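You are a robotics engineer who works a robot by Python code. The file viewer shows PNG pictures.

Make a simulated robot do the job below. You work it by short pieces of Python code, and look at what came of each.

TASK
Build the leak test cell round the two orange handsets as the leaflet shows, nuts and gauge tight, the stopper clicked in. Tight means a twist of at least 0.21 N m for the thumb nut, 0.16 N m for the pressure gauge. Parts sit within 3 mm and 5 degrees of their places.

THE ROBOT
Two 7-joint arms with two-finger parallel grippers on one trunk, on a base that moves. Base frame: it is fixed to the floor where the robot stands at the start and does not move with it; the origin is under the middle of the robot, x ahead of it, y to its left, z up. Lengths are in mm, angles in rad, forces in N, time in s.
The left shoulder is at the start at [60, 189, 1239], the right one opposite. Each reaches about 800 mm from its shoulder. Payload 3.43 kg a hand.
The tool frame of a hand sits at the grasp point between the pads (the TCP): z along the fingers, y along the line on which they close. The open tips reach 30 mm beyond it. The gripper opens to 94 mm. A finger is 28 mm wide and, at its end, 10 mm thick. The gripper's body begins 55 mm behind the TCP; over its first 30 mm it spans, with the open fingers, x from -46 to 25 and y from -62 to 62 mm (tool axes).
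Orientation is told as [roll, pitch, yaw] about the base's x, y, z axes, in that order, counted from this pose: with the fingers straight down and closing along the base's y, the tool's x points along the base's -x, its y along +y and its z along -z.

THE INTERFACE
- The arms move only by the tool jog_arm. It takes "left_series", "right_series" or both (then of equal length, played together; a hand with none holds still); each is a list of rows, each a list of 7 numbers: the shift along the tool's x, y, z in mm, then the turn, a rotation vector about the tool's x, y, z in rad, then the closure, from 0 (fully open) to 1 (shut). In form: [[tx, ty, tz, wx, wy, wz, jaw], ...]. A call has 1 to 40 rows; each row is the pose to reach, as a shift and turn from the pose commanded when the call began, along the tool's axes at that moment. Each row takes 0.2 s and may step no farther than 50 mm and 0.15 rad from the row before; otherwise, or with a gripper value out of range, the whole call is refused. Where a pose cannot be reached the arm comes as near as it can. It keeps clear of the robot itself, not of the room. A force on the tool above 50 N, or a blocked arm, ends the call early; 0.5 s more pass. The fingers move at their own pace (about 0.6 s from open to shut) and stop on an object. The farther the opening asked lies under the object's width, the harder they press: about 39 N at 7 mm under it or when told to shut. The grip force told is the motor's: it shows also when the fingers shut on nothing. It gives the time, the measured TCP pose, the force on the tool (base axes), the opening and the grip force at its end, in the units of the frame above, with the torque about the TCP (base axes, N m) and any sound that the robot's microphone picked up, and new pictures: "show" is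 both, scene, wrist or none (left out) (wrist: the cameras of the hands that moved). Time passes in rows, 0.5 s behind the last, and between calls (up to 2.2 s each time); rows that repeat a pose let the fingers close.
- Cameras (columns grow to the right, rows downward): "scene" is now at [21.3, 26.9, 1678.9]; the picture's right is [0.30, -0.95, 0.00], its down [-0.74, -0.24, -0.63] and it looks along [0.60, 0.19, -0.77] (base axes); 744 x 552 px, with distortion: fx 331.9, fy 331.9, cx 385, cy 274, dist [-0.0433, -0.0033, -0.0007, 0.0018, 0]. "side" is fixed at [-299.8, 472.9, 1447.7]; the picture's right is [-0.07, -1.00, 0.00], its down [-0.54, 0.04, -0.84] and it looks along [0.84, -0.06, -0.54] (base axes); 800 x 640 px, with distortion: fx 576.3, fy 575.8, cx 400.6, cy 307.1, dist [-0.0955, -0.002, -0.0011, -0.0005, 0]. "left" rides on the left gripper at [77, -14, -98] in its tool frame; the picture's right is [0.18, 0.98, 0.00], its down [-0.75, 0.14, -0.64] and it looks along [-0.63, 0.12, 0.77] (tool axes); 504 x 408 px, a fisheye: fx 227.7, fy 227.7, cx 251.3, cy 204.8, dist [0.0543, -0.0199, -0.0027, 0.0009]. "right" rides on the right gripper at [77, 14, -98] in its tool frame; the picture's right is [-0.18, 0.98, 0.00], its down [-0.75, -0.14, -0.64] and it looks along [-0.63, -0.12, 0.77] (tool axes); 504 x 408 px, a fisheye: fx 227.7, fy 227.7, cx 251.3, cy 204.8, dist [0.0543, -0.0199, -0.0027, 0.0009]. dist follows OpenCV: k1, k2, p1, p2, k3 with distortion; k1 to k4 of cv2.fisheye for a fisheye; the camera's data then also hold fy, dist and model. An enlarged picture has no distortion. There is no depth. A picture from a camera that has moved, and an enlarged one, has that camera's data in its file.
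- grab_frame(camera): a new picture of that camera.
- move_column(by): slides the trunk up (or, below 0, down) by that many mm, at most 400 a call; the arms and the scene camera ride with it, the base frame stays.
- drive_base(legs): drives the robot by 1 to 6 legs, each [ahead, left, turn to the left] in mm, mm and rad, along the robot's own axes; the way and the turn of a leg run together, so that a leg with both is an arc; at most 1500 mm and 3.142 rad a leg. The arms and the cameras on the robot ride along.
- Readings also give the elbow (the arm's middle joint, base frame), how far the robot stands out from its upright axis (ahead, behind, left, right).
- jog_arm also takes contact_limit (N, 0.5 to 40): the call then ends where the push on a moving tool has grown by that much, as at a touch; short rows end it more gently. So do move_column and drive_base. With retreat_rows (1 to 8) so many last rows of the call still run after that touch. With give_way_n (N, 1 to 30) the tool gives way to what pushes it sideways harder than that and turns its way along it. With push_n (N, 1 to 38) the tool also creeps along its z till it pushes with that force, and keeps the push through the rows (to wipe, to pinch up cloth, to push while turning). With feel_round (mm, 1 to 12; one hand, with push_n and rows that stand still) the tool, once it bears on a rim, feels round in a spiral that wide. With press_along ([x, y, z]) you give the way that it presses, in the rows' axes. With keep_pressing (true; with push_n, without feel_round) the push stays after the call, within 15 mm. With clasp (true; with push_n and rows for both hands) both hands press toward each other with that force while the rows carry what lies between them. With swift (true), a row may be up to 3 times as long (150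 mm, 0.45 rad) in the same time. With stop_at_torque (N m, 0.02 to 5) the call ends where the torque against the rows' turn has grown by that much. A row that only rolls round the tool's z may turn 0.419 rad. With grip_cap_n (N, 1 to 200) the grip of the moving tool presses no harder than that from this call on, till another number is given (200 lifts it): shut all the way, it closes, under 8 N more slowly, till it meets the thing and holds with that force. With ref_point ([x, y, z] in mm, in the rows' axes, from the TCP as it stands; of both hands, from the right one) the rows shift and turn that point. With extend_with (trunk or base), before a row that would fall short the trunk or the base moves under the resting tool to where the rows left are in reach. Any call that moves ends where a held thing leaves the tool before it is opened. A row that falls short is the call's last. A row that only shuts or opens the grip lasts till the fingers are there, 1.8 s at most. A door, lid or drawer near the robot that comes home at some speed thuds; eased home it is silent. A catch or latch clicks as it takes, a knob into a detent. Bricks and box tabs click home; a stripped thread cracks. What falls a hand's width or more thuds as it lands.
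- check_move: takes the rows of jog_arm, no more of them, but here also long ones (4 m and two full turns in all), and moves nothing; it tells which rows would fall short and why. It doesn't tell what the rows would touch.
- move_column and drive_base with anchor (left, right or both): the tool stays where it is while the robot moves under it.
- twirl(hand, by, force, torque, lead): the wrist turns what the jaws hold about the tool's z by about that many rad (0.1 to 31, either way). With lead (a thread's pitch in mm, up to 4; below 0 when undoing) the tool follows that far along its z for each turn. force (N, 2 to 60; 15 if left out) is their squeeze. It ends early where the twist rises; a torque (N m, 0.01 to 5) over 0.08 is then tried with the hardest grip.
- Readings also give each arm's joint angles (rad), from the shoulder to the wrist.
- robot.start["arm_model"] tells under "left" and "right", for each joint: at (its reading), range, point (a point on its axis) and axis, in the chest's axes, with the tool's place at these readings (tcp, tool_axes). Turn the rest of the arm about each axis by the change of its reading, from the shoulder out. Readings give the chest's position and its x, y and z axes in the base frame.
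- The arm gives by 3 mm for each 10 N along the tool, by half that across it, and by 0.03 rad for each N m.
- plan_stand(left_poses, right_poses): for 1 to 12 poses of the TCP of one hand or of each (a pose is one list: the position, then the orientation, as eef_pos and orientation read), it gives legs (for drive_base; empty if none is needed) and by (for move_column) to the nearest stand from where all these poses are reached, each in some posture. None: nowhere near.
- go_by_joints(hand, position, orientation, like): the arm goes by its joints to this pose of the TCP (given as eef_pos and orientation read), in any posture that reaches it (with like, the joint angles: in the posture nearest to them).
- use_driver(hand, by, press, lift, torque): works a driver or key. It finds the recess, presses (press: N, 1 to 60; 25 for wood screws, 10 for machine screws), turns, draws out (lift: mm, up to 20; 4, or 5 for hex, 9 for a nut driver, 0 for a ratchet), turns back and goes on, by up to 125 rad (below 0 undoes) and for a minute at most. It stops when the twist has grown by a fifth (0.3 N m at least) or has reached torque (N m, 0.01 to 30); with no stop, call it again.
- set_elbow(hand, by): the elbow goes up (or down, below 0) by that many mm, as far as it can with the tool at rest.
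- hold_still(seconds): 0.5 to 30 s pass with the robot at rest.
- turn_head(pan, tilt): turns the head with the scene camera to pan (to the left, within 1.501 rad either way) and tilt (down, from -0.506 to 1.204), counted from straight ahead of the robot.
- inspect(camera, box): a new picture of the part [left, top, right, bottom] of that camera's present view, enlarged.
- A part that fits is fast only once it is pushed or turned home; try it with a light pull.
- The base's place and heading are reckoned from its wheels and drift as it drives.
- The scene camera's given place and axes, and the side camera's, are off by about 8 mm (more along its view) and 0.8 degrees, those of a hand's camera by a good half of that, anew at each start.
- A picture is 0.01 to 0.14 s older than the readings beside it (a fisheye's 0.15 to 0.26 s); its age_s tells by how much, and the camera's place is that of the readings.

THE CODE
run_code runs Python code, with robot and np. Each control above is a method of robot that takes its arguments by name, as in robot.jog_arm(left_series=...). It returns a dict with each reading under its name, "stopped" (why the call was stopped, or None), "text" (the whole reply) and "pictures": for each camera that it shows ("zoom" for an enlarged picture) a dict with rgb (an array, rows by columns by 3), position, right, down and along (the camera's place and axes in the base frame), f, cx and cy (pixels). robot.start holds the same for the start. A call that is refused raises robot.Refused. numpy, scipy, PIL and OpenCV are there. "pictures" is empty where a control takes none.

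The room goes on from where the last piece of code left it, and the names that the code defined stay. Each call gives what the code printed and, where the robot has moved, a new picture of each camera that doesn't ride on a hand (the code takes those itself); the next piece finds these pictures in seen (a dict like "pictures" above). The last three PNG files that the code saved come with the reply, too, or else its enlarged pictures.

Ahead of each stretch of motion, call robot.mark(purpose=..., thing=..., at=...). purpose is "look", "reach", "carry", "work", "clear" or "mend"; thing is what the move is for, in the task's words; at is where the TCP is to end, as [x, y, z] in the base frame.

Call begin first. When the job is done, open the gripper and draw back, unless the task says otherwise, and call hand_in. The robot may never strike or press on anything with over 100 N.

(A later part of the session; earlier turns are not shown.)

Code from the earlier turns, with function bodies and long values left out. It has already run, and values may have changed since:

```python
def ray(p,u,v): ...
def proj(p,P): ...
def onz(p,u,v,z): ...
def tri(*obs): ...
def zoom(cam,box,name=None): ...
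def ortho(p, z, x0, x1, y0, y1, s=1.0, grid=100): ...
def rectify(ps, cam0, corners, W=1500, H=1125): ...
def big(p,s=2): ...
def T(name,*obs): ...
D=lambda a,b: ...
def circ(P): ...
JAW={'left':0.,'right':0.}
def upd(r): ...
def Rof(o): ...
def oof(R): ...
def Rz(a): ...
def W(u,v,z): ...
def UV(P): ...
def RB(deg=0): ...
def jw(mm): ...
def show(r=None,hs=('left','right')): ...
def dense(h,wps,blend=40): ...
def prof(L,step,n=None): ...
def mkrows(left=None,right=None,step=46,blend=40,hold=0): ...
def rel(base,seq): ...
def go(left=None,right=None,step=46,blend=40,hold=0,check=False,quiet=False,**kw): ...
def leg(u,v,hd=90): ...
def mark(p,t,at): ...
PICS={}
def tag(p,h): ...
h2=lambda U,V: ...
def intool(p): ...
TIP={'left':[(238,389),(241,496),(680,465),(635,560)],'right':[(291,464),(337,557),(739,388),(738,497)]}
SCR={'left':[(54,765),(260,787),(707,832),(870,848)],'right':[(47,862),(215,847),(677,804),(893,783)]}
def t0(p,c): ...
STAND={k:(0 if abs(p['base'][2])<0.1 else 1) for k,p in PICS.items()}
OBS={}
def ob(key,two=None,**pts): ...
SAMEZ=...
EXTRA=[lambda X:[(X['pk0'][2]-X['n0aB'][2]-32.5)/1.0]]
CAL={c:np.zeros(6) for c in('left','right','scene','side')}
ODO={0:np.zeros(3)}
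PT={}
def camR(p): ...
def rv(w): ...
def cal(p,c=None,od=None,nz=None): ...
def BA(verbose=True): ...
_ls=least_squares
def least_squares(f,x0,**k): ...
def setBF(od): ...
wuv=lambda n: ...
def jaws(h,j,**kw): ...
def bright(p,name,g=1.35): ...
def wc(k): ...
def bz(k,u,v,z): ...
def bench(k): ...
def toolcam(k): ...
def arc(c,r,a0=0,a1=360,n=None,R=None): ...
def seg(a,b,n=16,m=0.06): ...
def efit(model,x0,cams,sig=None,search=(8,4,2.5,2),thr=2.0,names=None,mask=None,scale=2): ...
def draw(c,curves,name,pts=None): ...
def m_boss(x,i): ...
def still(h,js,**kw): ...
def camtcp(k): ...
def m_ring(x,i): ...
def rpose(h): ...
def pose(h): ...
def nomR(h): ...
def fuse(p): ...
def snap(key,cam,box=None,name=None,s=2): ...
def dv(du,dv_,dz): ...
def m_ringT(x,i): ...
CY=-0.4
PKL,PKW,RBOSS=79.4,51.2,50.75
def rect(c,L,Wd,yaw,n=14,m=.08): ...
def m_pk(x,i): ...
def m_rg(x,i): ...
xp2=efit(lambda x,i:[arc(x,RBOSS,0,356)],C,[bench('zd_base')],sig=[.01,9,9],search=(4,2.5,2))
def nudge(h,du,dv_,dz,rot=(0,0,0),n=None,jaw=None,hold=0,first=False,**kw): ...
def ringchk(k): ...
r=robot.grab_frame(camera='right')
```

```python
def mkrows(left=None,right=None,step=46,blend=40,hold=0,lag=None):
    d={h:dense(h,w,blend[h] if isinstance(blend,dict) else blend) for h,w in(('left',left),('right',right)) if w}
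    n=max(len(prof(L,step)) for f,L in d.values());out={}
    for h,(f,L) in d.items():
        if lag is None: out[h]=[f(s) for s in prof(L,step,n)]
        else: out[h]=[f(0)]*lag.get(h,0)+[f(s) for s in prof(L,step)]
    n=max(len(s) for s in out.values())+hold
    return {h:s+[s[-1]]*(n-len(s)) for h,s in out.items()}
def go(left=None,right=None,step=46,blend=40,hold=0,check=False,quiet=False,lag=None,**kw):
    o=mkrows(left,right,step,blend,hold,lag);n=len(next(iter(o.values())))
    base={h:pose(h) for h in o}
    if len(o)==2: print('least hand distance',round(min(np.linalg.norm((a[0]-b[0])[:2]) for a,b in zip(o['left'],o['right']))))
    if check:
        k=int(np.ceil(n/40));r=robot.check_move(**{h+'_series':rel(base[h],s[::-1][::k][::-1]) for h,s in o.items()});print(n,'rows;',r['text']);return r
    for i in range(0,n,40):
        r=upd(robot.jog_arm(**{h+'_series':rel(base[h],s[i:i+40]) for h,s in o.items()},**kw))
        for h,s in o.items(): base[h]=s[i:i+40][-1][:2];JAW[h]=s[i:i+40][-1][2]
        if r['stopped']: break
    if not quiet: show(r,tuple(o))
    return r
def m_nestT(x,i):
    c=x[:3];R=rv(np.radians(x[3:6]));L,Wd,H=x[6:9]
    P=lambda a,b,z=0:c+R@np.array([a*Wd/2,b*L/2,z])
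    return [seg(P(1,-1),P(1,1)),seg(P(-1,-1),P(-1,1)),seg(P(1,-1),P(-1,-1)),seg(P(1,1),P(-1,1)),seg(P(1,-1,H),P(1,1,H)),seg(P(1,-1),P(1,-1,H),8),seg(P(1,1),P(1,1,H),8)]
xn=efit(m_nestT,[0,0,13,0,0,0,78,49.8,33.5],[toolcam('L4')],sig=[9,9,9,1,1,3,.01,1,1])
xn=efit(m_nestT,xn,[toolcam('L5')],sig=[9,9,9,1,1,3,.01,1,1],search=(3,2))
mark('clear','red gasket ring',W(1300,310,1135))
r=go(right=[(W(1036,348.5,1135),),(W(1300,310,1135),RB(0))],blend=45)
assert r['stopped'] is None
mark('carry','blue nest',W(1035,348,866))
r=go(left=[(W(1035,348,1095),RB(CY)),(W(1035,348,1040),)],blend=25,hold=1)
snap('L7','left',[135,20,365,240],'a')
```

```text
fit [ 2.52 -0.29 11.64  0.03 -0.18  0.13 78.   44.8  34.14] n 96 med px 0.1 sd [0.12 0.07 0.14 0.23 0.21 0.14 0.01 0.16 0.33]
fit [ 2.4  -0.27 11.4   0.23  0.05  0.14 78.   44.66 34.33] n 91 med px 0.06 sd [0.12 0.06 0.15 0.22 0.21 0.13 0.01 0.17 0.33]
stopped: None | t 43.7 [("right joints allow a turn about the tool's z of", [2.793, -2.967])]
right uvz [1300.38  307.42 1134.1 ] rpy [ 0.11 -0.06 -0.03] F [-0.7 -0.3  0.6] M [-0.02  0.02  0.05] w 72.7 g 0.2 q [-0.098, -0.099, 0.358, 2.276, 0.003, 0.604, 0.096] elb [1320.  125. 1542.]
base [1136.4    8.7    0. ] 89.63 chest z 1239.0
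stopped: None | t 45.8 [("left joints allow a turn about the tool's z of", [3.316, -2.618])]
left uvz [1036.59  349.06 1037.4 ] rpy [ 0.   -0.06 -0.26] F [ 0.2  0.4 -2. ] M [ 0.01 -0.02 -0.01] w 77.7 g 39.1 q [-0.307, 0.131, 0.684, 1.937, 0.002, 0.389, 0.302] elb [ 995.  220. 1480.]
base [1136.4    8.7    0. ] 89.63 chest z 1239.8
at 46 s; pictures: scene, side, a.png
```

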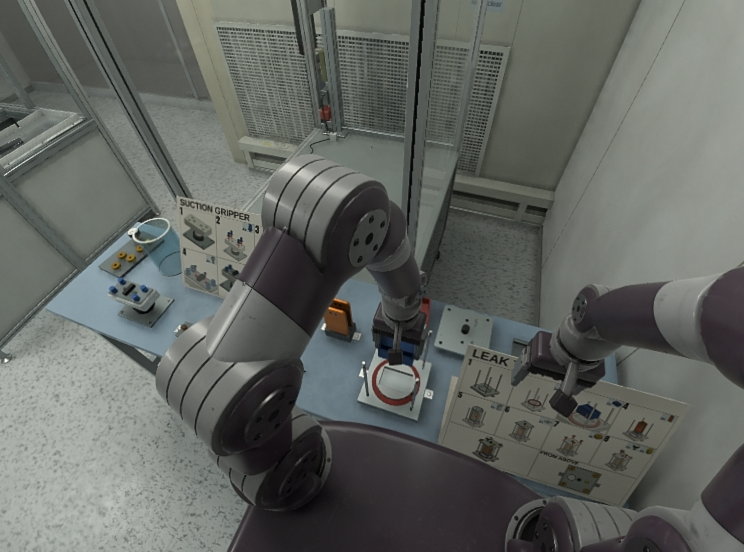

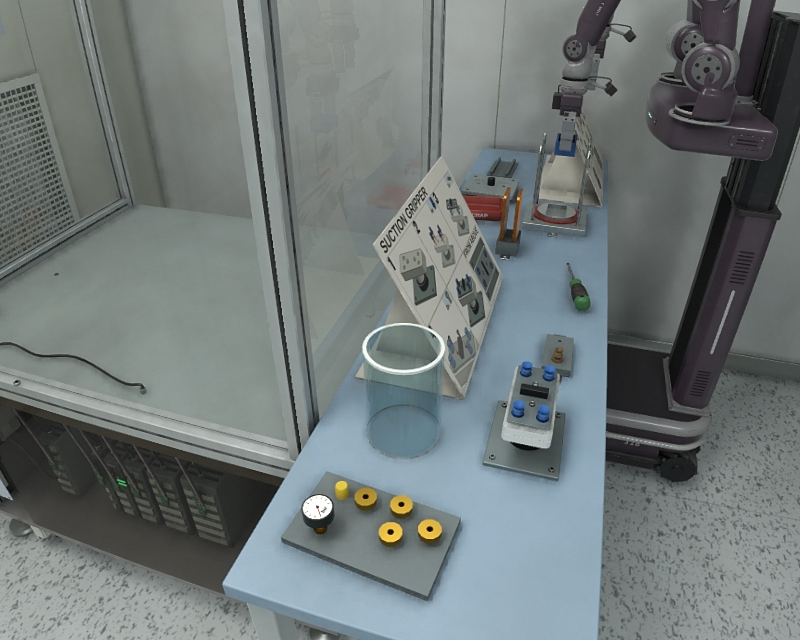

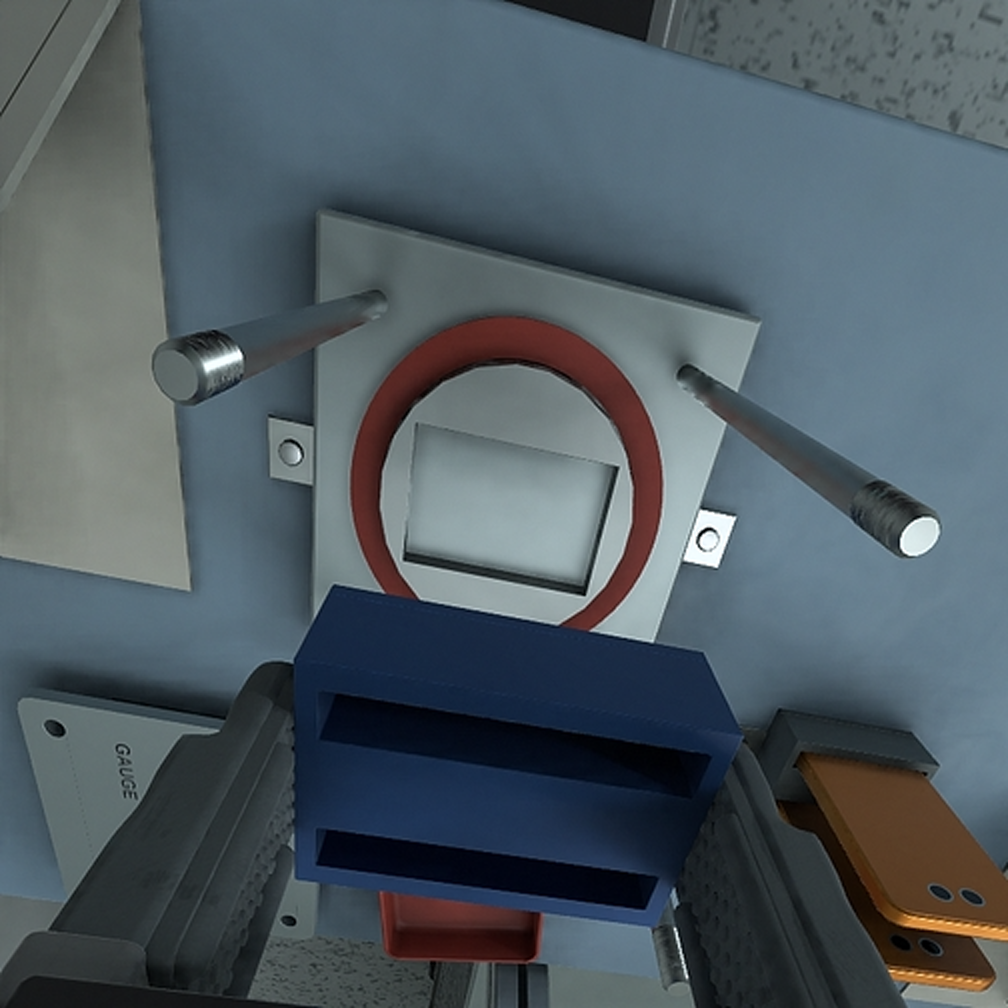

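```python
STALE={'L2a','L2n','L2t','L3','R3a','R3b','R7a'}
def BA(verbose=True):
    keys=sorted({k for k,n in OBS});names=sorted({n for k,n in OBS})
    for k in keys: ODO.setdefault(STAND[k],ODO[max(ODO)].copy())
    for n in names:
        if n not in PT: PT[n]=tri(*[(cal(PICS[k],od=ODO[STAND[k]]),*OBS[(k,m)]) for k,m in OBS if m==n])[0]
    grp={k:(PICS[k]['cam'],)+tuple(np.round(PICS[k]['position'],1)) for k in keys};gs=sorted({g for g in grp.values() if g[0]!='side'})
    gsig={grp[k]:(1.5 if k in STALE else 0.7) for k in keys}
    cams=list(CAL);sts=sorted({STAND[k] for k in keys if PICS[k]['cam']!='side'}-{0});by={k:[n for kk,n in OBS if kk==k] for k in keys};oq={k:np.array([OBS[(k,n)] for n in by[k]]) for k in keys}
    x0=np.r_[np.concatenate([CAL[c] for c in cams]),np.concatenate([ODO[s] for s in sts]),np.concatenate([PT[n] for n in names]),np.zeros(6*len(gs)),13.5,47.5,30,24,40,22,-64]
    def un(x):
        C={c:x[6*j:6*j+6] for j,c in enumerate(cams)};i=24
        O={**ODO,**{s:x[i+3*j:i+3*j+3] for j,s in enumerate(sts)}};i+=3*len(sts)
        X={n:x[i+3*j:i+3*j+3] for j,n in enumerate(names)};i+=3*len(names)
        N={g:x[i+6*j:i+6*j+6] for j,g in enumerate(gs)};return C,O,X,N,x[-7:]
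    FT={h:intool(PICS[k]) for h,k in(('left','L0f'),('right','R0f'))}
    for h in FT: FT[h].pop('_R',None)
    def res(x,rep=False):
        C,O,X,N,F=un(x);out=[]
        for k in keys:
            p=PICS[k];e=proj(cal(p,C[p['cam']],O[STAND[k]],N.get(grp[k])),[X[n] for n in by[k]])-oq[k]
            out.append(e.ravel()/(0.5 if p['cam'] in FT else 0.9))
            if rep: print(k,round(float(np.sqrt((e**2).mean())),2),N[grp[k]][:3].round(1) if grp[k] in N else '',[(n,v.round(1)) for n,v in zip(by[k],e) if np.abs(v).max()>1.8])
        a,b,z,sx,y1,y2,sz=F
        for h in FT:
            e=proj(cal(FT[h],C[h]),[[a,-b,z],[-a,-b,z],[a,b,z],[-a,b,z],[sx,-y1,sz],[sx,-y2,sz],[sx,y2,sz],[sx,y1,sz]])-np.array([h2(*q) for q in TIP[h]+SCR[h]]);out.append(e.ravel()/0.6)
            if rep: print(h,'fingers',e.ravel().round(1))
        out.append([(b-47.5)/1,(z-30)/0.4])
        for c in cams: s=(3.5,.006) if c in FT else (7,.011);out+=[C[c][:3]/s[0],C[c][3:]/s[1]]
        for s in sts: out.append(O[s]/[80,80,.08])
        for g in gs: out.append(N[g]/([gsig[g]]*3+[.0015]*3))
        for G in SAMEZ:
            zz=np.array([X[n][2] for n in G if n in X]);out.append((zz-zz.mean())/0.1)
        for f in EXTRA: out.append(f(X))
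        return np.concatenate(out)
    s=_ls(res,x0,x_scale='jac',method='lm');print('cost',round(s.cost,1))
    C,O,X,N,F=un(s.x);sd_=un(np.sqrt(np.diag(np.linalg.pinv(s.jac.T@s.jac,rcond=1e-15))))
    CAL.update(C);ODO.update(O);PT.update(X)
    if verbose: res(s.x,True);print('F',F)
    for c in cams: print(c,C[c][:3].round(2),np.degrees(C[c][3:]).round(2),'+-',sd_[0][c][:3].round(2),np.degrees(sd_[0][c][3:]).round(2))
ob('L7',rBR=(176,375),rFR=(919,536),pk0=(586,596),pk1=(403,560),pk2=(415,422),pk3=(619,466),tab=(708,540),lh2=(54,728),lh1=(288,920)) 
OBS.pop(('L7','lh1'))
EXTRA.append(lambda X:[(X['pk0'][2]-832)/0.4])
BA();setBF(ODO[2])
for n in ['pk0','pk1','pk2','pk3','rFL','rBL','rFR','rBR','lh0','n1aB']: print(n,wuv(n).round(2))
C=np.mean([wuv(n) for n in['pk0','pk1','pk2','pk3']],0);print(C,UV(pose('left')[0]))
print([D(PT[a],PT[b]) for a,b in(('n1a','n1b'),('n1b','n1c'),('n1c','n1d'),('n1d','n1a'),('n1a','n1aB'))])
xn=efit(m_nestT,[-.2,-.3,11.5,0,0,0,78,49.8,34],[toolcam('L7')],sig=[9,9,9,.3,.3,3,.01,1,1],search=(3,2))
xp=efit(m_pk,[*C,CY],[bench('L7')],search=(3,2.5,2))
r=go(left=[(W(xp[0],xp[1],890),RB(CY))],step=32,hold=1)
snap('L8','left',[135,40,385,270],'a');snap('sd11','side',[516,176,596,240],'b')
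```

```text
cost 119.3
L0f 0.27 [-0.3 -0.  -0.2] []
L1a 0.49 [-0.3  0.  -0.1] []
L2a 0.3 [ 0.2  0.6 -1.1] []
L2n 0.23 [ 0.2  0.6 -1.1] []
L2t 0.25 [ 0.2  0.6 -1.1] []
L3 0.22 [ 0.5  0.1 -0.6] []
L6a 0.33 [ 0.6 -0.7 -0.8] []
L7 0.28 [-1.3  0.4  3. ] []
R2a 0.58 [ 1.   0.1 -1.3] []
R3a 0.26 [-0.5  0.6  1.6] []
R3b 0.13 [-0.5  0.6  1.6] []
R7a 0.28 [-0.3  0.4 -0.5] []
sc1a 0.64 [ 0.1 -0.2  0.2] []
sc2a 0.44 [-0.2 -0.  -0.3] []
sc2b 0.26 [-0.2 -0.  -0.3] []
sd2n 0.57  []
sd4a 0.47  []
zd_base 0.64  []
zd_gas 0.34  []
zd_mid 0.87  [('rBL', array([-0.1, -2.1]))]
zd_nest 0.58  []
zd_tray 0.63  []
zl_nest 0.65 [-0.3 -0.  -0.2] []
zl_tray 0.4 [-0.3 -0.  -0.2] []
zs_base 0.63 [ 0.2  0.  -0. ] []
zs_gas 0.58 [ 0.2  0.  -0. ] []
zs_mid 0.48 [ 0.2  0.  -0. ] []
left fingers [-0.1  0.5  0.   0.9 -0.7  0.2  0.5 -1.1 -0.1  0.2  0.1 -0.3 -0.1 -0.2  0.1  0. ]
right fingers [-0.2 -0.6  0.1  0.   0.1 -0.4  0.2  0.2  0.1  0.4 -0.1  0.   0.1 -0.2 -0.1  0.2]
F [ 13.64   48.434  29.848  24.146  39.992  21.965 -65.109]
left [ 1.29 -2.63 -3.54] [ 0.1   0.2  -0.18] +- [0.16 0.29 0.75] [0.06 0.06 0.06]
right [ 5.37 -3.29 -0.45] [-0.12 -0.35 -0.03] +- [0.22 0.3  0.73] [0.07 0.08 0.07]
scene [-2.15  5.14  3.57] [-0.23 -0.1  -0.14] +- [1.2  1.17 1.73] [0.07 0.09 0.09]
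side [-1.59 -2.2   4.24] [-0.39  0.03  0.15] +- [1.42 1.01 1.7 ] [0.05 0.1  0.06]
pk0 [993.31 375.67 831.88]
pk1 [1072.14  375.21  831.88]
pk2 [1072.46  324.2   831.84]
pk3 [993.11 324.47 831.9 ]
rFL [ 974.82  408.47 1018.42]
rBL [1090.78  407.79 1018.52]
rFR [ 974.6   292.14 1018.41]
rBR [1090.52  291.45 1018.51]
lh0 [1122.69  609.76  826.22]
n1aB [-71.74 258.6  800.32]
[1032.755  349.885  831.877] [1033.991  351.268 1037.692]
[77.7, 49.8, 77.8, 49.8, 33.5]
fit [ 0.13 -0.26 10.84  0.11  0.09 -0.06 78.   49.43 34.41] n 95 med px 0.09 sd [0.11 0.05 0.12 0.17 0.16 0.11 0.01 0.16 0.27]
fit [1034.44  349.75  828.88   -0.23] n 79 med px 0.18 sd [0.07 0.12 0.4  0.2 ]
stopped: None | t 47.6 [("left joints allow a turn about the tool's z of", [6.109, -5.585])]
left uvz [1035.1   350.58  891.8 ] rpy [-0.11  0.   -0.64] F [ 0.1 -0.4 -1. ] M [ 0.    0.05 -0.01] w 77.7 g 39.5 q [-0.307, 0.55, 0.866, 1.674, 0.051, 0.049, 0.246] elb [1018.  302. 1366.]
base [1134.8   10.9    0. ] 89.71 chest z 1239.8
at 48 s; pictures: scene, side, a.png, b.png
```

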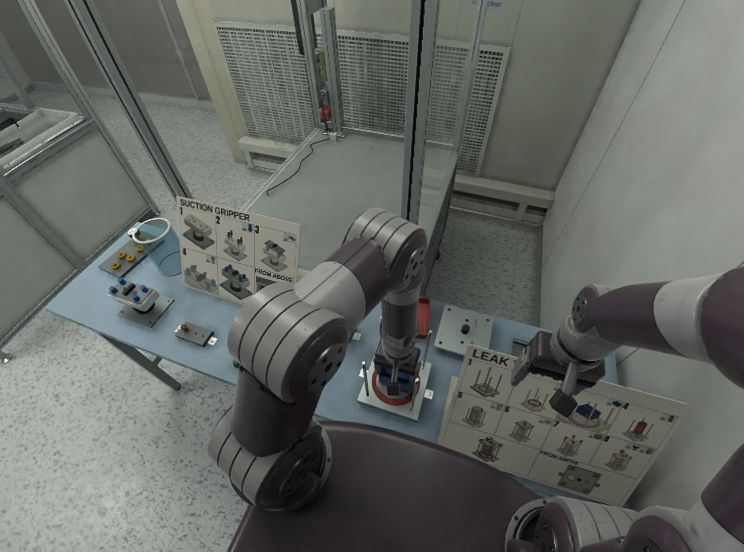

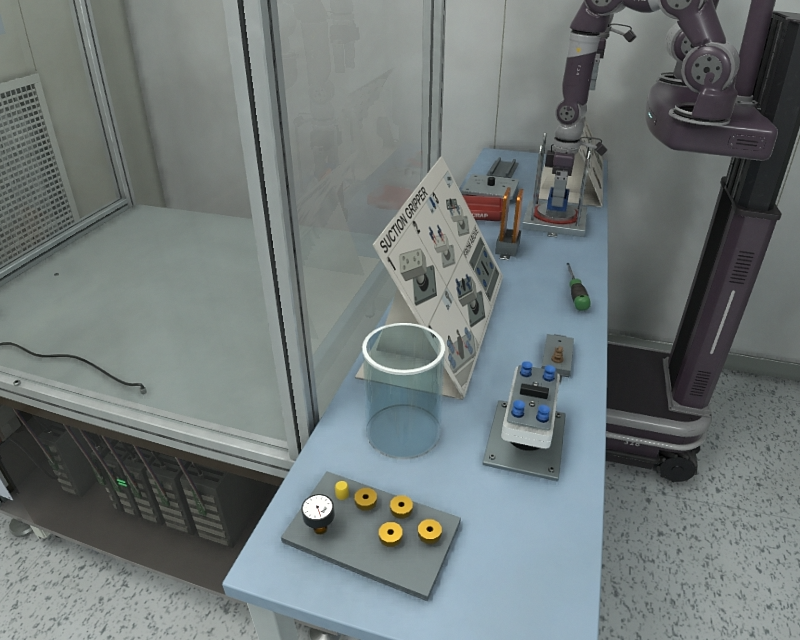

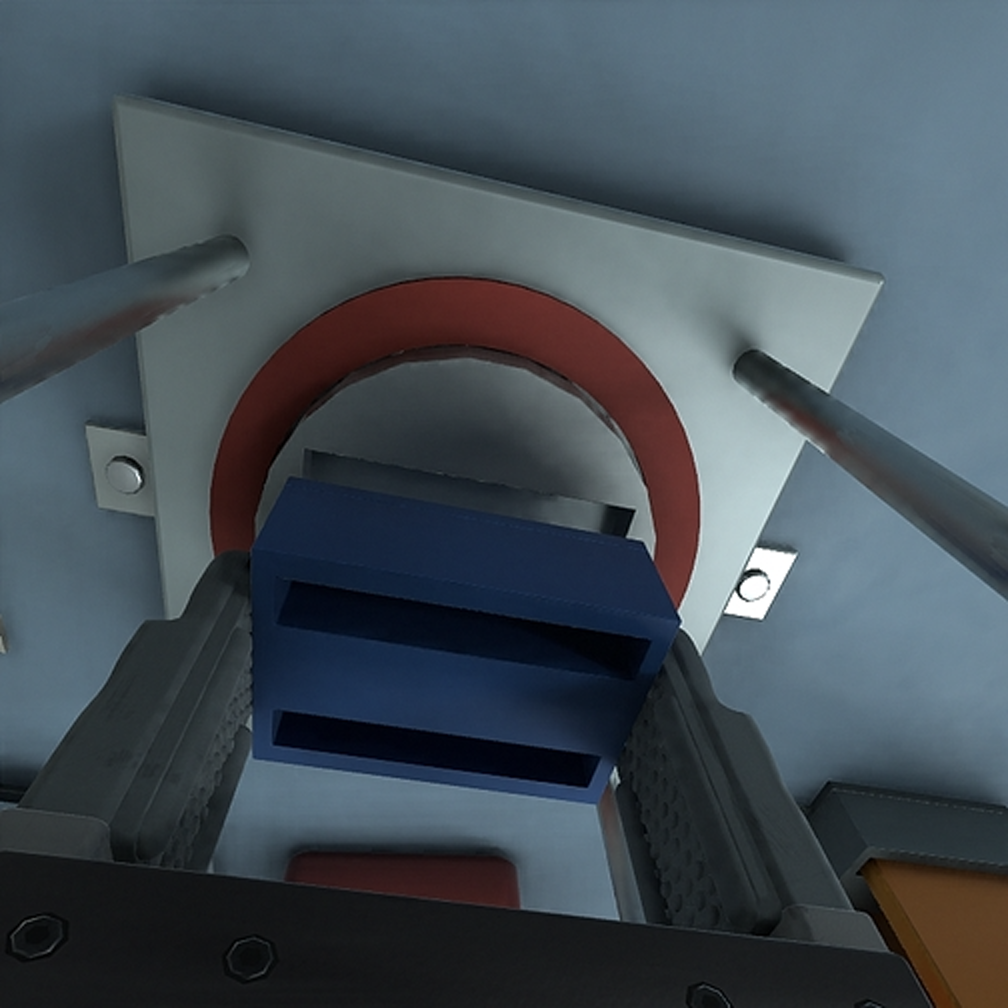

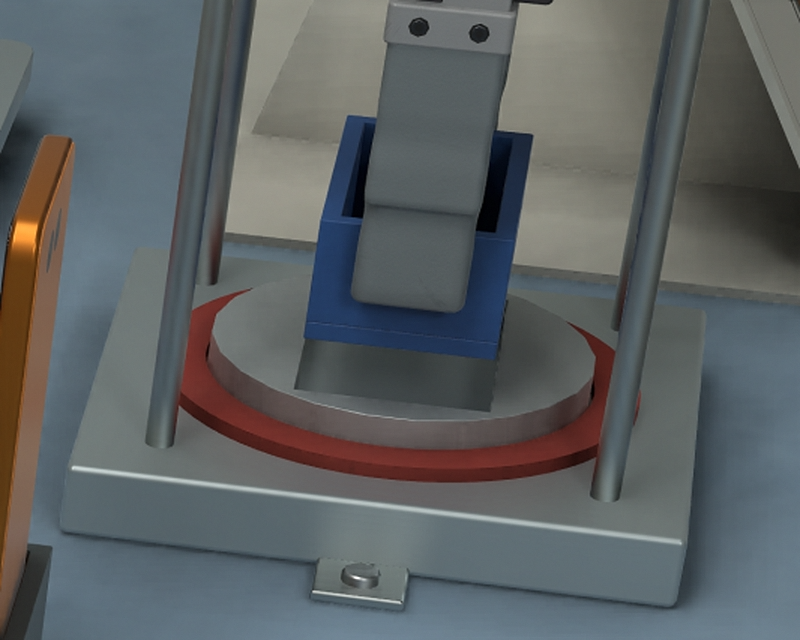

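```python
def onax(c,u,v,ax,val):
    o,d=ray(c,u,v);return o+d*(val-o[ax])/d[ax]
cs=bench('sd11');ch=bench('L8')
a=np.array([onax(cs,*q,0,993.2) for q in[(295,389),(491,412)]]);b=np.array([onax(cs,*q,0,994) for q in[(303,339),(495,360)]]);print(a,b,(b-a).mean(0))
dz=(b-a).mean(0)[2]
a=np.array([onz(ch,*h2(*q),832) for q in[(304,450),(636,510)]]);b=np.array([onz(ch,*h2(*q),832+dz) for q in[(289,477),(640,541)]]);print(a,b,(b-a).mean(0)-[0,.7,0])
xp=efit(lambda x,i:rect(x[:3],PKL,PKW,x[3],24)[:1]+[arc(x[:3],RBOSS,200,340)],[1034.4,349.8,832,CY],[ch],search=(3,2.5,2))
print(UV(pose('left')[0]+pose('left')[1]@(xn[:3]+[0,0,34])))
```

```text
[[993.2   375.41  832.274]
 [993.2   324.072 832.156]] [[994.    375.27  846.404]
 [994.    325.274 846.601]] [ 0.8    0.531 14.287]
[[1073.608  324.454  832.   ]
 [ 995.428  324.437  832.   ]] [[1074.192  325.551  846.287]
 [ 996.856  326.04   846.287]] [ 1.006  0.65  14.287]
fit [1034.73  350.62  829.8    -0.2 ] n 58 med px 0.22 sd [0.07 0.08 0.3  0.16]
[1035.36   350.378  846.661]
at 48 s; pictures: none, as the robot has not moved
```

```python
def insert(h,du,dv_,depth,rot=(0,0,0),lat=6,stp=3,lim=5,**kw):
    # go down by depth; the sideways correction is done within the first lat mm
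    p,R=pose(h);n=int(np.ceil(depth/stp));w=R.T@dv(*np.radians(rot));rows=[]
    for i in range(1,n+1):
        z=depth*i/n;s=min(1,z/lat);rows.append([*map(float,R.T@dv(du*s,dv_*s,-z)),*map(float,w*s),JAW[h]])
    r=upd(robot.jog_arm(**{h+'_series':rows},contact_limit=lim,**kw));show(r,[h]);return r
r=insert('left',-1.0,-0.55,28,rot=(0,0,0.3))
snap('L9','left',[135,40,385,270],'a');snap('sd12','side',[516,176,596,240],'b')
```

```text
stopped: stopped in row 7 (left hand): the force on the tool changed by as much as was asked; the commanded pose now lies on the row's line, as far along as the tool got | t 49.6 [("left joints allow a turn about the tool's z of", [6.109, -5.411]), ('stopped in row 7 (left hand)', "the force on the tool changed by as much as was asked; the commanded pose now lies on the row's line, as far along as the tool got")]
left uvz [1033.58  347.93  877.6 ] rpy [-0.06 -0.11 -0.64] F [-1.3 -0.6  0.3] M [ 0.04  0.05 -0.04] w 77.7 g 38.9 q [-0.304, 0.539, 0.955, 1.595, 0.038, 0.049, 0.255] elb [1019.  300. 1353.]
base [1134.8   10.9    0. ] 89.71 chest z 1237.9
at 50 s; pictures: scene, side, a.png, b.png
```

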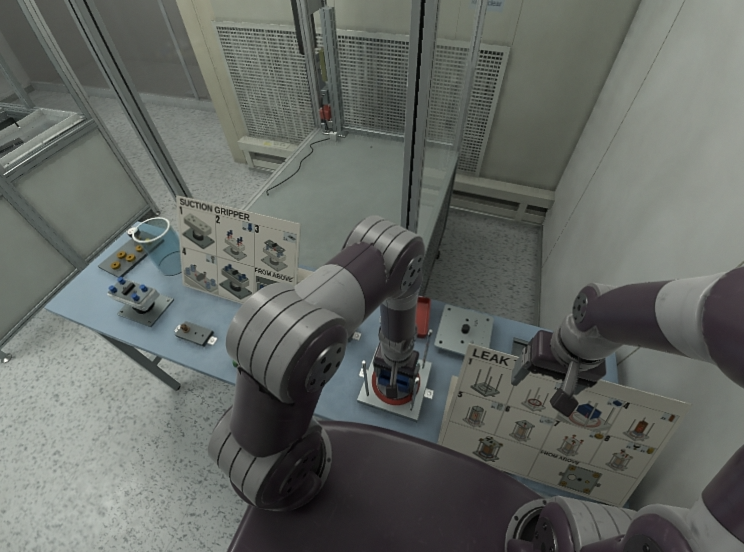

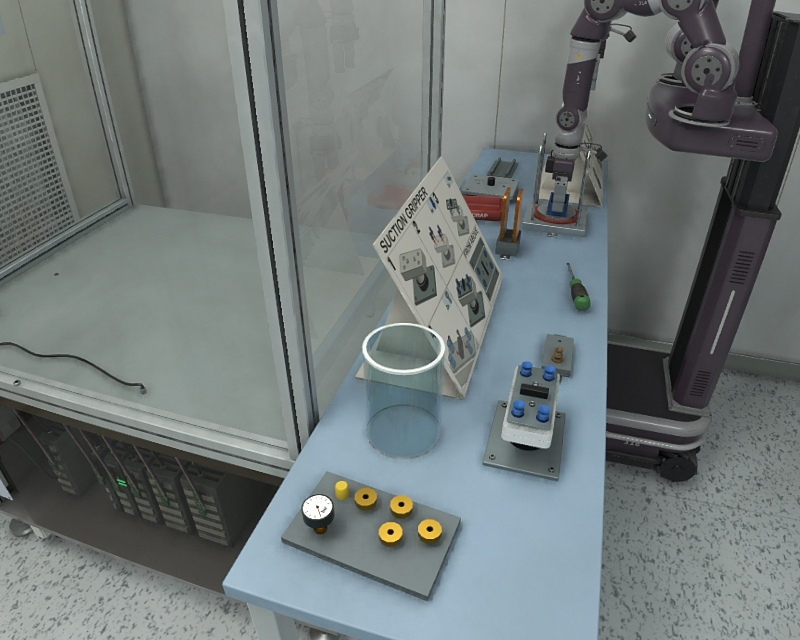

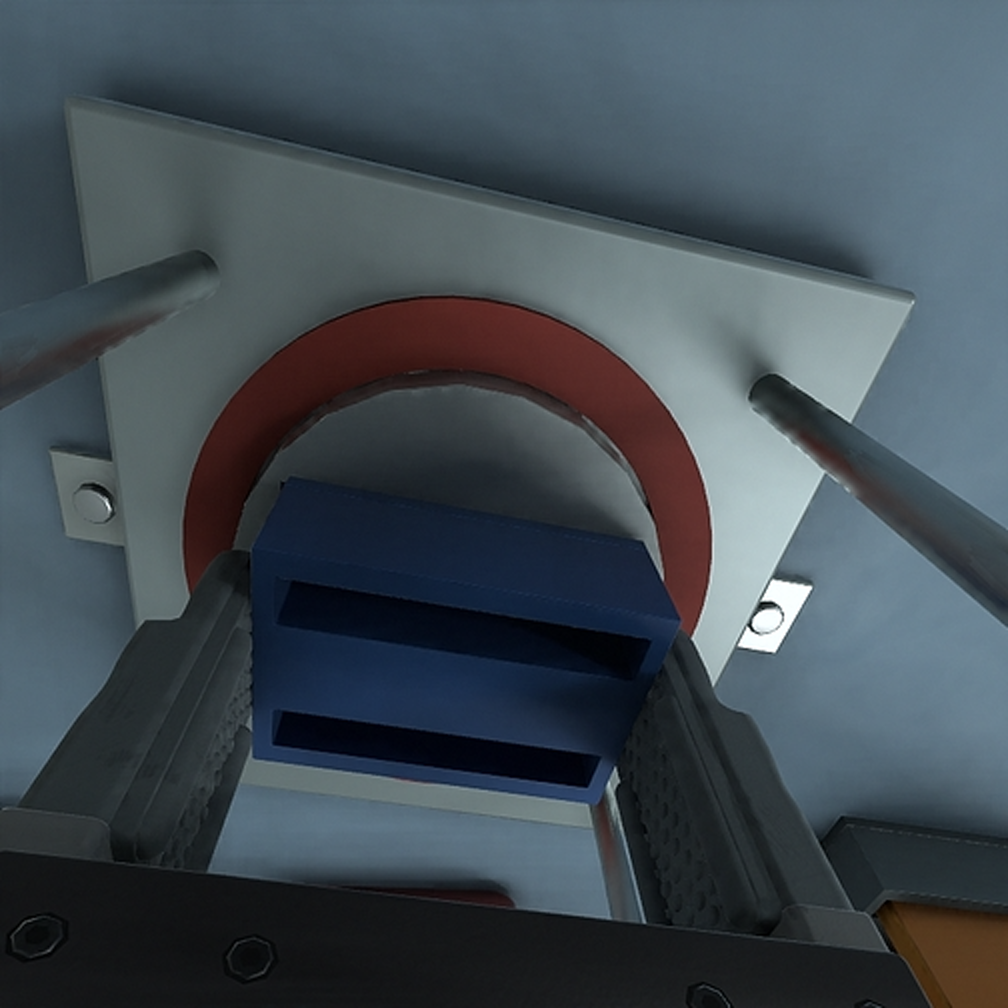

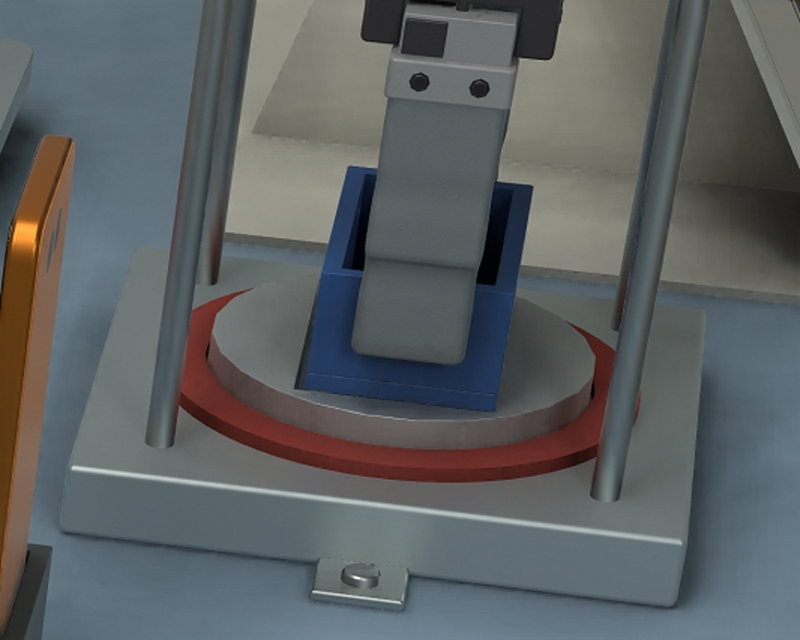

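```python
cs=bench('sd12');ch=bench('L9')
a=np.array([onax(cs,*q,0,993.2) for q in[(295,389),(491,412)]]);b=np.array([onax(cs,*q,0,993.6) for q in[(304,389),(495,411)]]);print((b-a).mean(0))
print(onz(ch,*h2(289,477),832.2)-onz(ch,*h2(281,483),832))
def rows_uv(h,pts,**kw):
    p,R=pose(h);rows=[[*map(float,R.T@dv(*q[:3])),0,0,0,JAW[h] if len(q)<4 else q[3]] for q in pts]
    r=upd(robot.jog_arm(**{h+'_series':rows},**kw));JAW[h]=rows[-1][6];show(r,[h]);return r
r=rows_uv('left',[(0.2,0.6,0.8),(0.5,1.7,0.8),(0.5,1.7,0),(0.5,1.7,-1.5)]+[(0.5,1.7,-z) for z in(4,7,10,12,14,16)],contact_limit=5)
snap('L10','left',[135,40,385,270],'a');snap('sd13','side',[516,176,596,240],'b')
```

```text
[ 0.4   -1.652  0.184]
[-1.678 -1.66   0.2  ]
stopped: stopped in row 6 (left hand): the force on the tool changed by as much as was asked; the commanded pose now lies on the row's line, as far along as the tool got | t 51.2 [("left joints allow a turn about the tool's z of", [6.109, -5.411]), ('stopped in row 6 (left hand)', "the force on the tool changed by as much as was asked; the commanded pose now lies on the row's line, as far along as the tool got")]
left uvz [1036.09  351.08  876.7 ] rpy [-0.11  0.06 -0.58] F [-0.5 -0.1 -1.5] M [-0.06  0.01  0.08] w 77.7 g 38.9 q [-0.305, 0.545, 0.953, 1.581, 0.058, 0.063, 0.237] elb [1017.  301. 1350.]
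base [1134.8   10.9    0. ] 89.71 chest z 1237.8
at 51 s; pictures: scene, side, a.png, b.png
```

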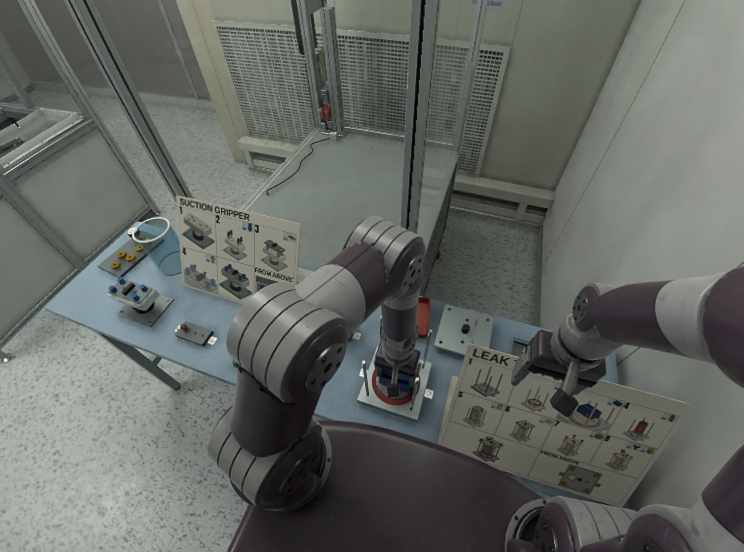

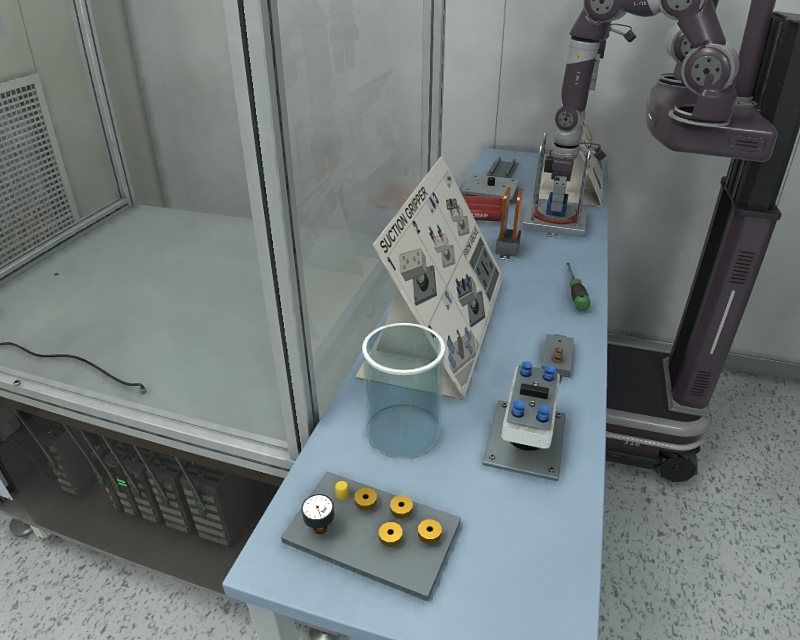

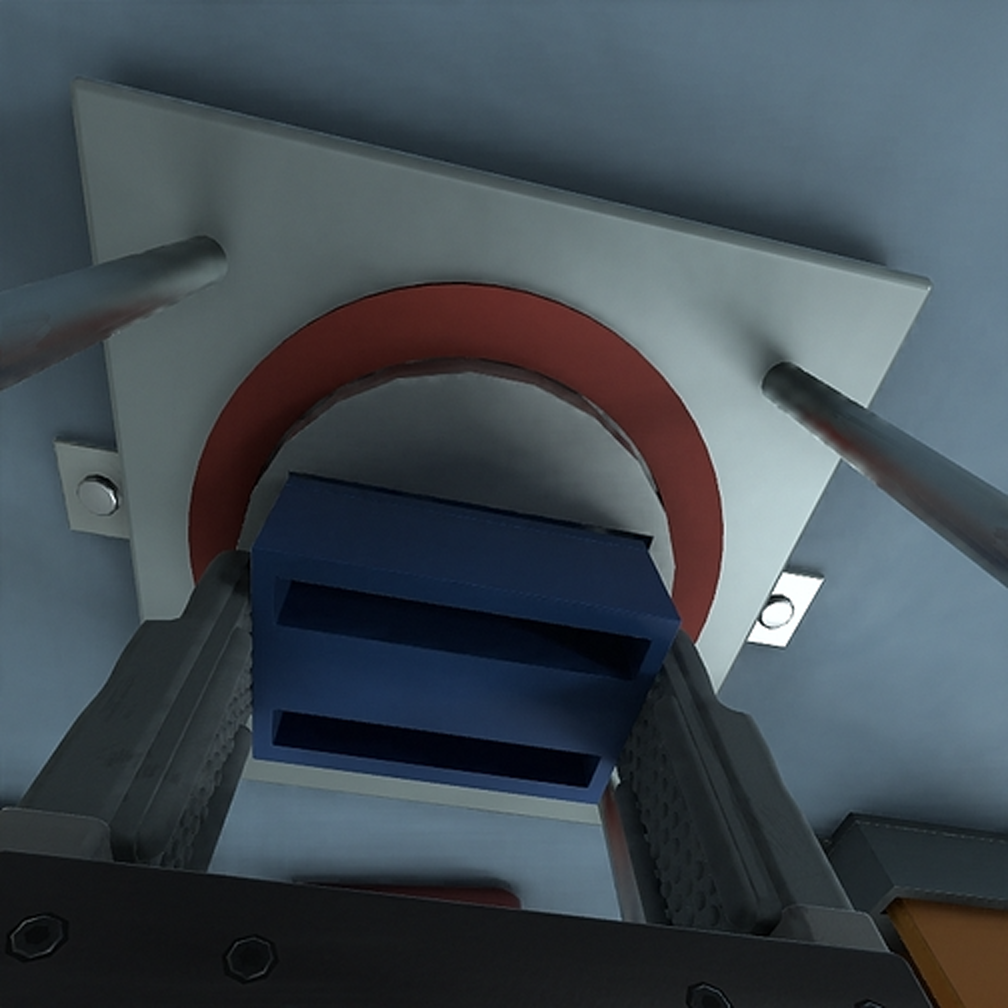

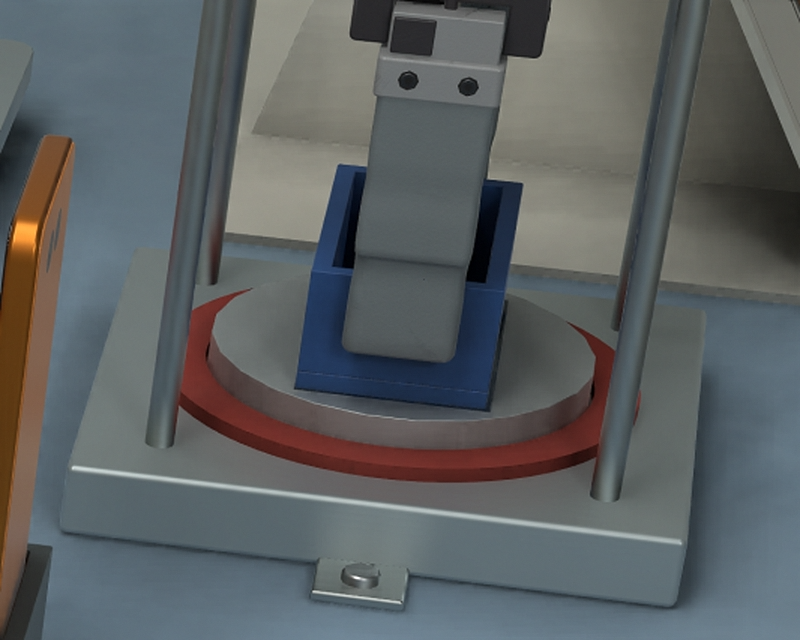

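```python
mark('work','blue nest',W(1035,350,865))
r=still('left',[JAW['left']]*2,push_n=8,feel_round=2.5)
snap('L11','left',[135,40,385,270],'a');snap('sd14','side',[516,176,596,240],'b')
```

```text
stopped: None | t 69.2 [('left_mean force', [-0.1, -0.79, 5.56]), ('left hand out of reach, approached as far as the arm can', "row 2 (row 2: the arm can't take that pose from this posture; short by 0.0 mm and 0.0 rad)"), ('right_mean force', [-0.04, -0.01, -0.02]), ("left joints allow a turn about the tool's z of", [6.109, -2.618]), ('the left tool went since the first touch', [-0.4, -0.2, -0.1])]
left uvz [1034.17  349.13  865.3 ] rpy [ 0.   -0.23  0.51] F [10.7 -2.4  8.7] M [-0.22 -0.43 -0.45] w 77.7 g 38.8 q [-0.3, 0.646, 0.859, 1.625, -0.063, 0.009, 0.372] elb [1022.  316. 1339.]
base [1135.    10.8    0. ] 89.71 chest z 1237.7
at 69 s; pictures: scene, side, a.png, b.png
```

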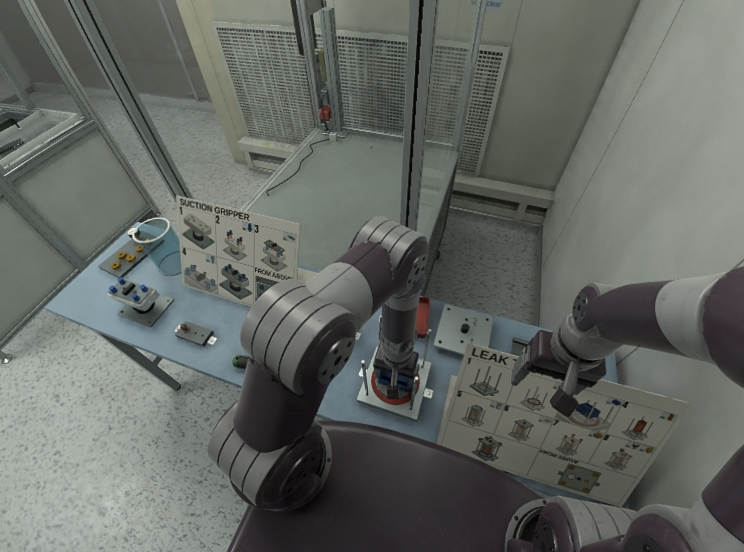

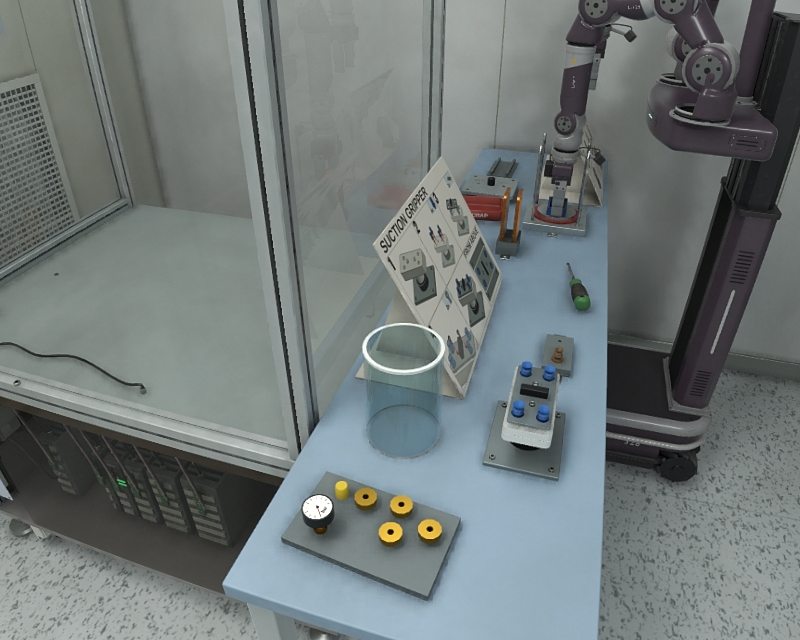

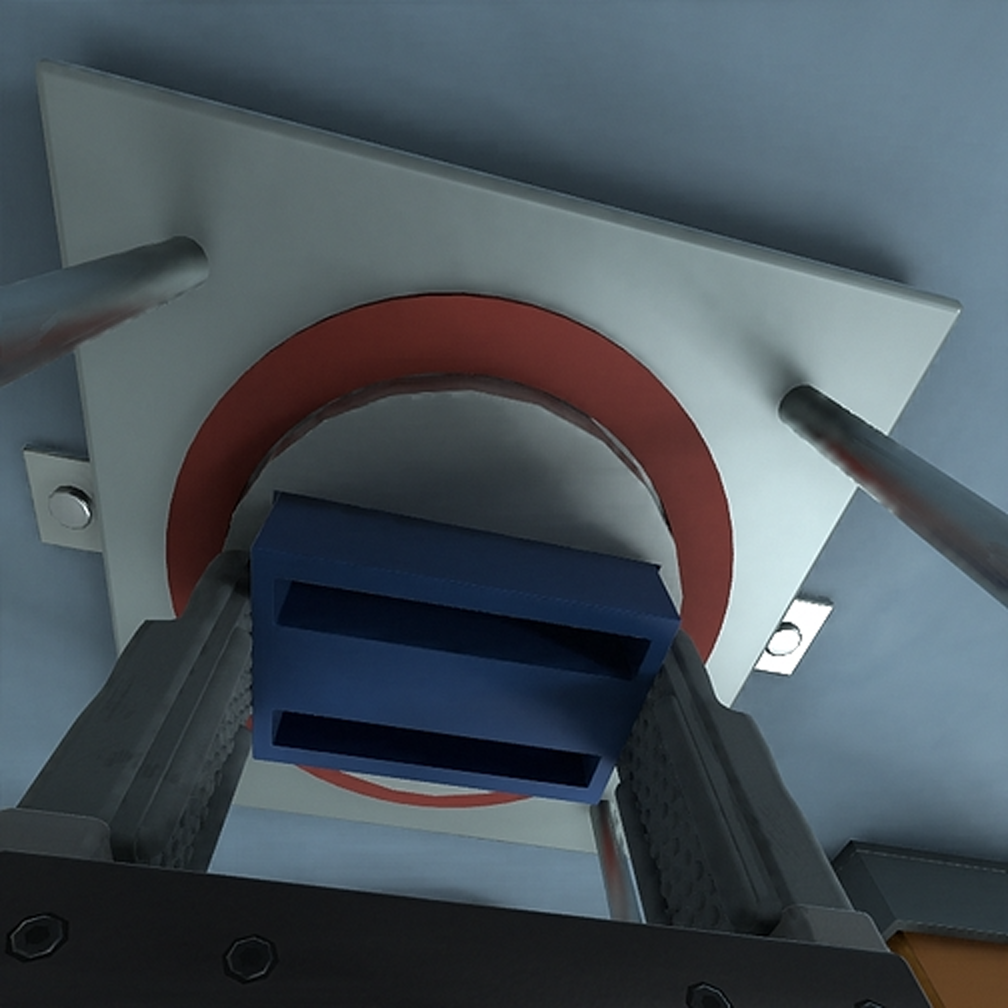

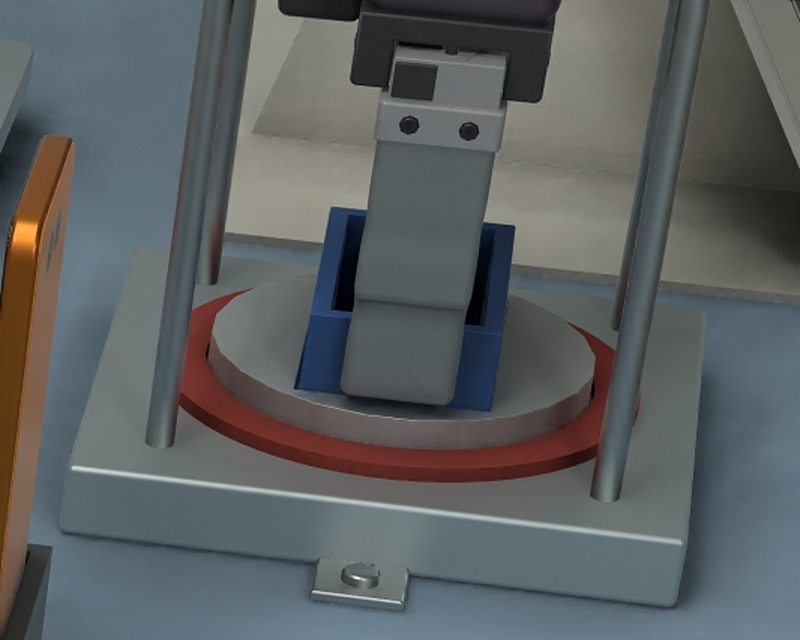

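```python
def T3(*o): 
    X,e=tri(*[(bench(k),*(h2(*q) if PICS[k]['cam'] in('left','right') else q)) for k,q in o]);return X.round(2),e
for a,b in [((240,377),(293,470)),((355,436),(449,486)),((474,322),(482,387))]: print('holder',T3(('zs_hs',a),('zd_hs',b)))
print(T3(('sc2c',(206,376)),('zd_hs',(449,486))),T3(('sc2c',(415,435)),('zd_hs',(482,387))))
print('tops',bz('sc2c',322,126,946),bz('sc2c',284,201,946))
mark('clear','blue nest',W(1035,350,1075))
rows_uv('left',[(1.0,-0.3,2,jw(90)),(1.0,-0.3,2.5,jw(90))])
hp=bz('sc2c',322,126,946)
mark('reach','orange handset (far)',W(hp[0],hp[1],936))
r=go(left=[(W(1034.5,350,1085),RB(CY)),(W(hp[0],hp[1],1085),),(W(hp[0],hp[1],995),)],blend=35,hold=1)
snap('L12','left',[135,40,385,270],'a');snap('sd15','side',[465,170,565,265],'b');snap('sc3','scene',[350,335,445,420],'c')
```

```text
holder (array([794.59, 476.04, 833.71]), [0.1, 0.1])
holder (array([794.54, 426.97, 834.95]), [0.2, 0.2])
holder (array([872.77, 426.32, 833.69]), [0.2, 0.2])
(array([795.63, 426.28, 834.08]), [1.0, 1.0]) (array([873.21, 426.4 , 833.46]), [0.2, 0.2])
tops [834.429 467.31  946.   ] [834.283 437.007 946.   ]
stopped: None | t 70.0 [("left joints allow a turn about the tool's z of", [6.109, -2.618])]
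left uvz [1031.67  351.91  864.9 ] rpy [0.11 0.   1.94] F [ 0.6  0.2 -0.5] M [-0.03  0.01  0.01] w 89.6 g 0.1 q [-0.297, 0.618, 0.909, 1.585, -0.094, 0.028, 0.428] elb [1017.  308. 1342.]
base [1134.7   10.9    0. ] 89.71 chest z 1237.4
stopped: None | t 73.3 [("left joints allow a turn about the tool's z of", [2.618, -3.142])]
left uvz [832.32 468.58 995.6 ] rpy [ 0.17  0.11 -0.12] F [ 0.4 -1.2  0.3] M [ 0.01  0.   -0.04] w 89.6 g 0.0 q [0.274, 0.555, 0.55, 1.484, -0.005, 0.55, -0.271] elb [ 881.  300. 1411.]
base [1134.8   10.9    0. ] 89.71 chest z 1237.1
at 73 s; pictures: scene, side, a.png, b.png, c.png
```

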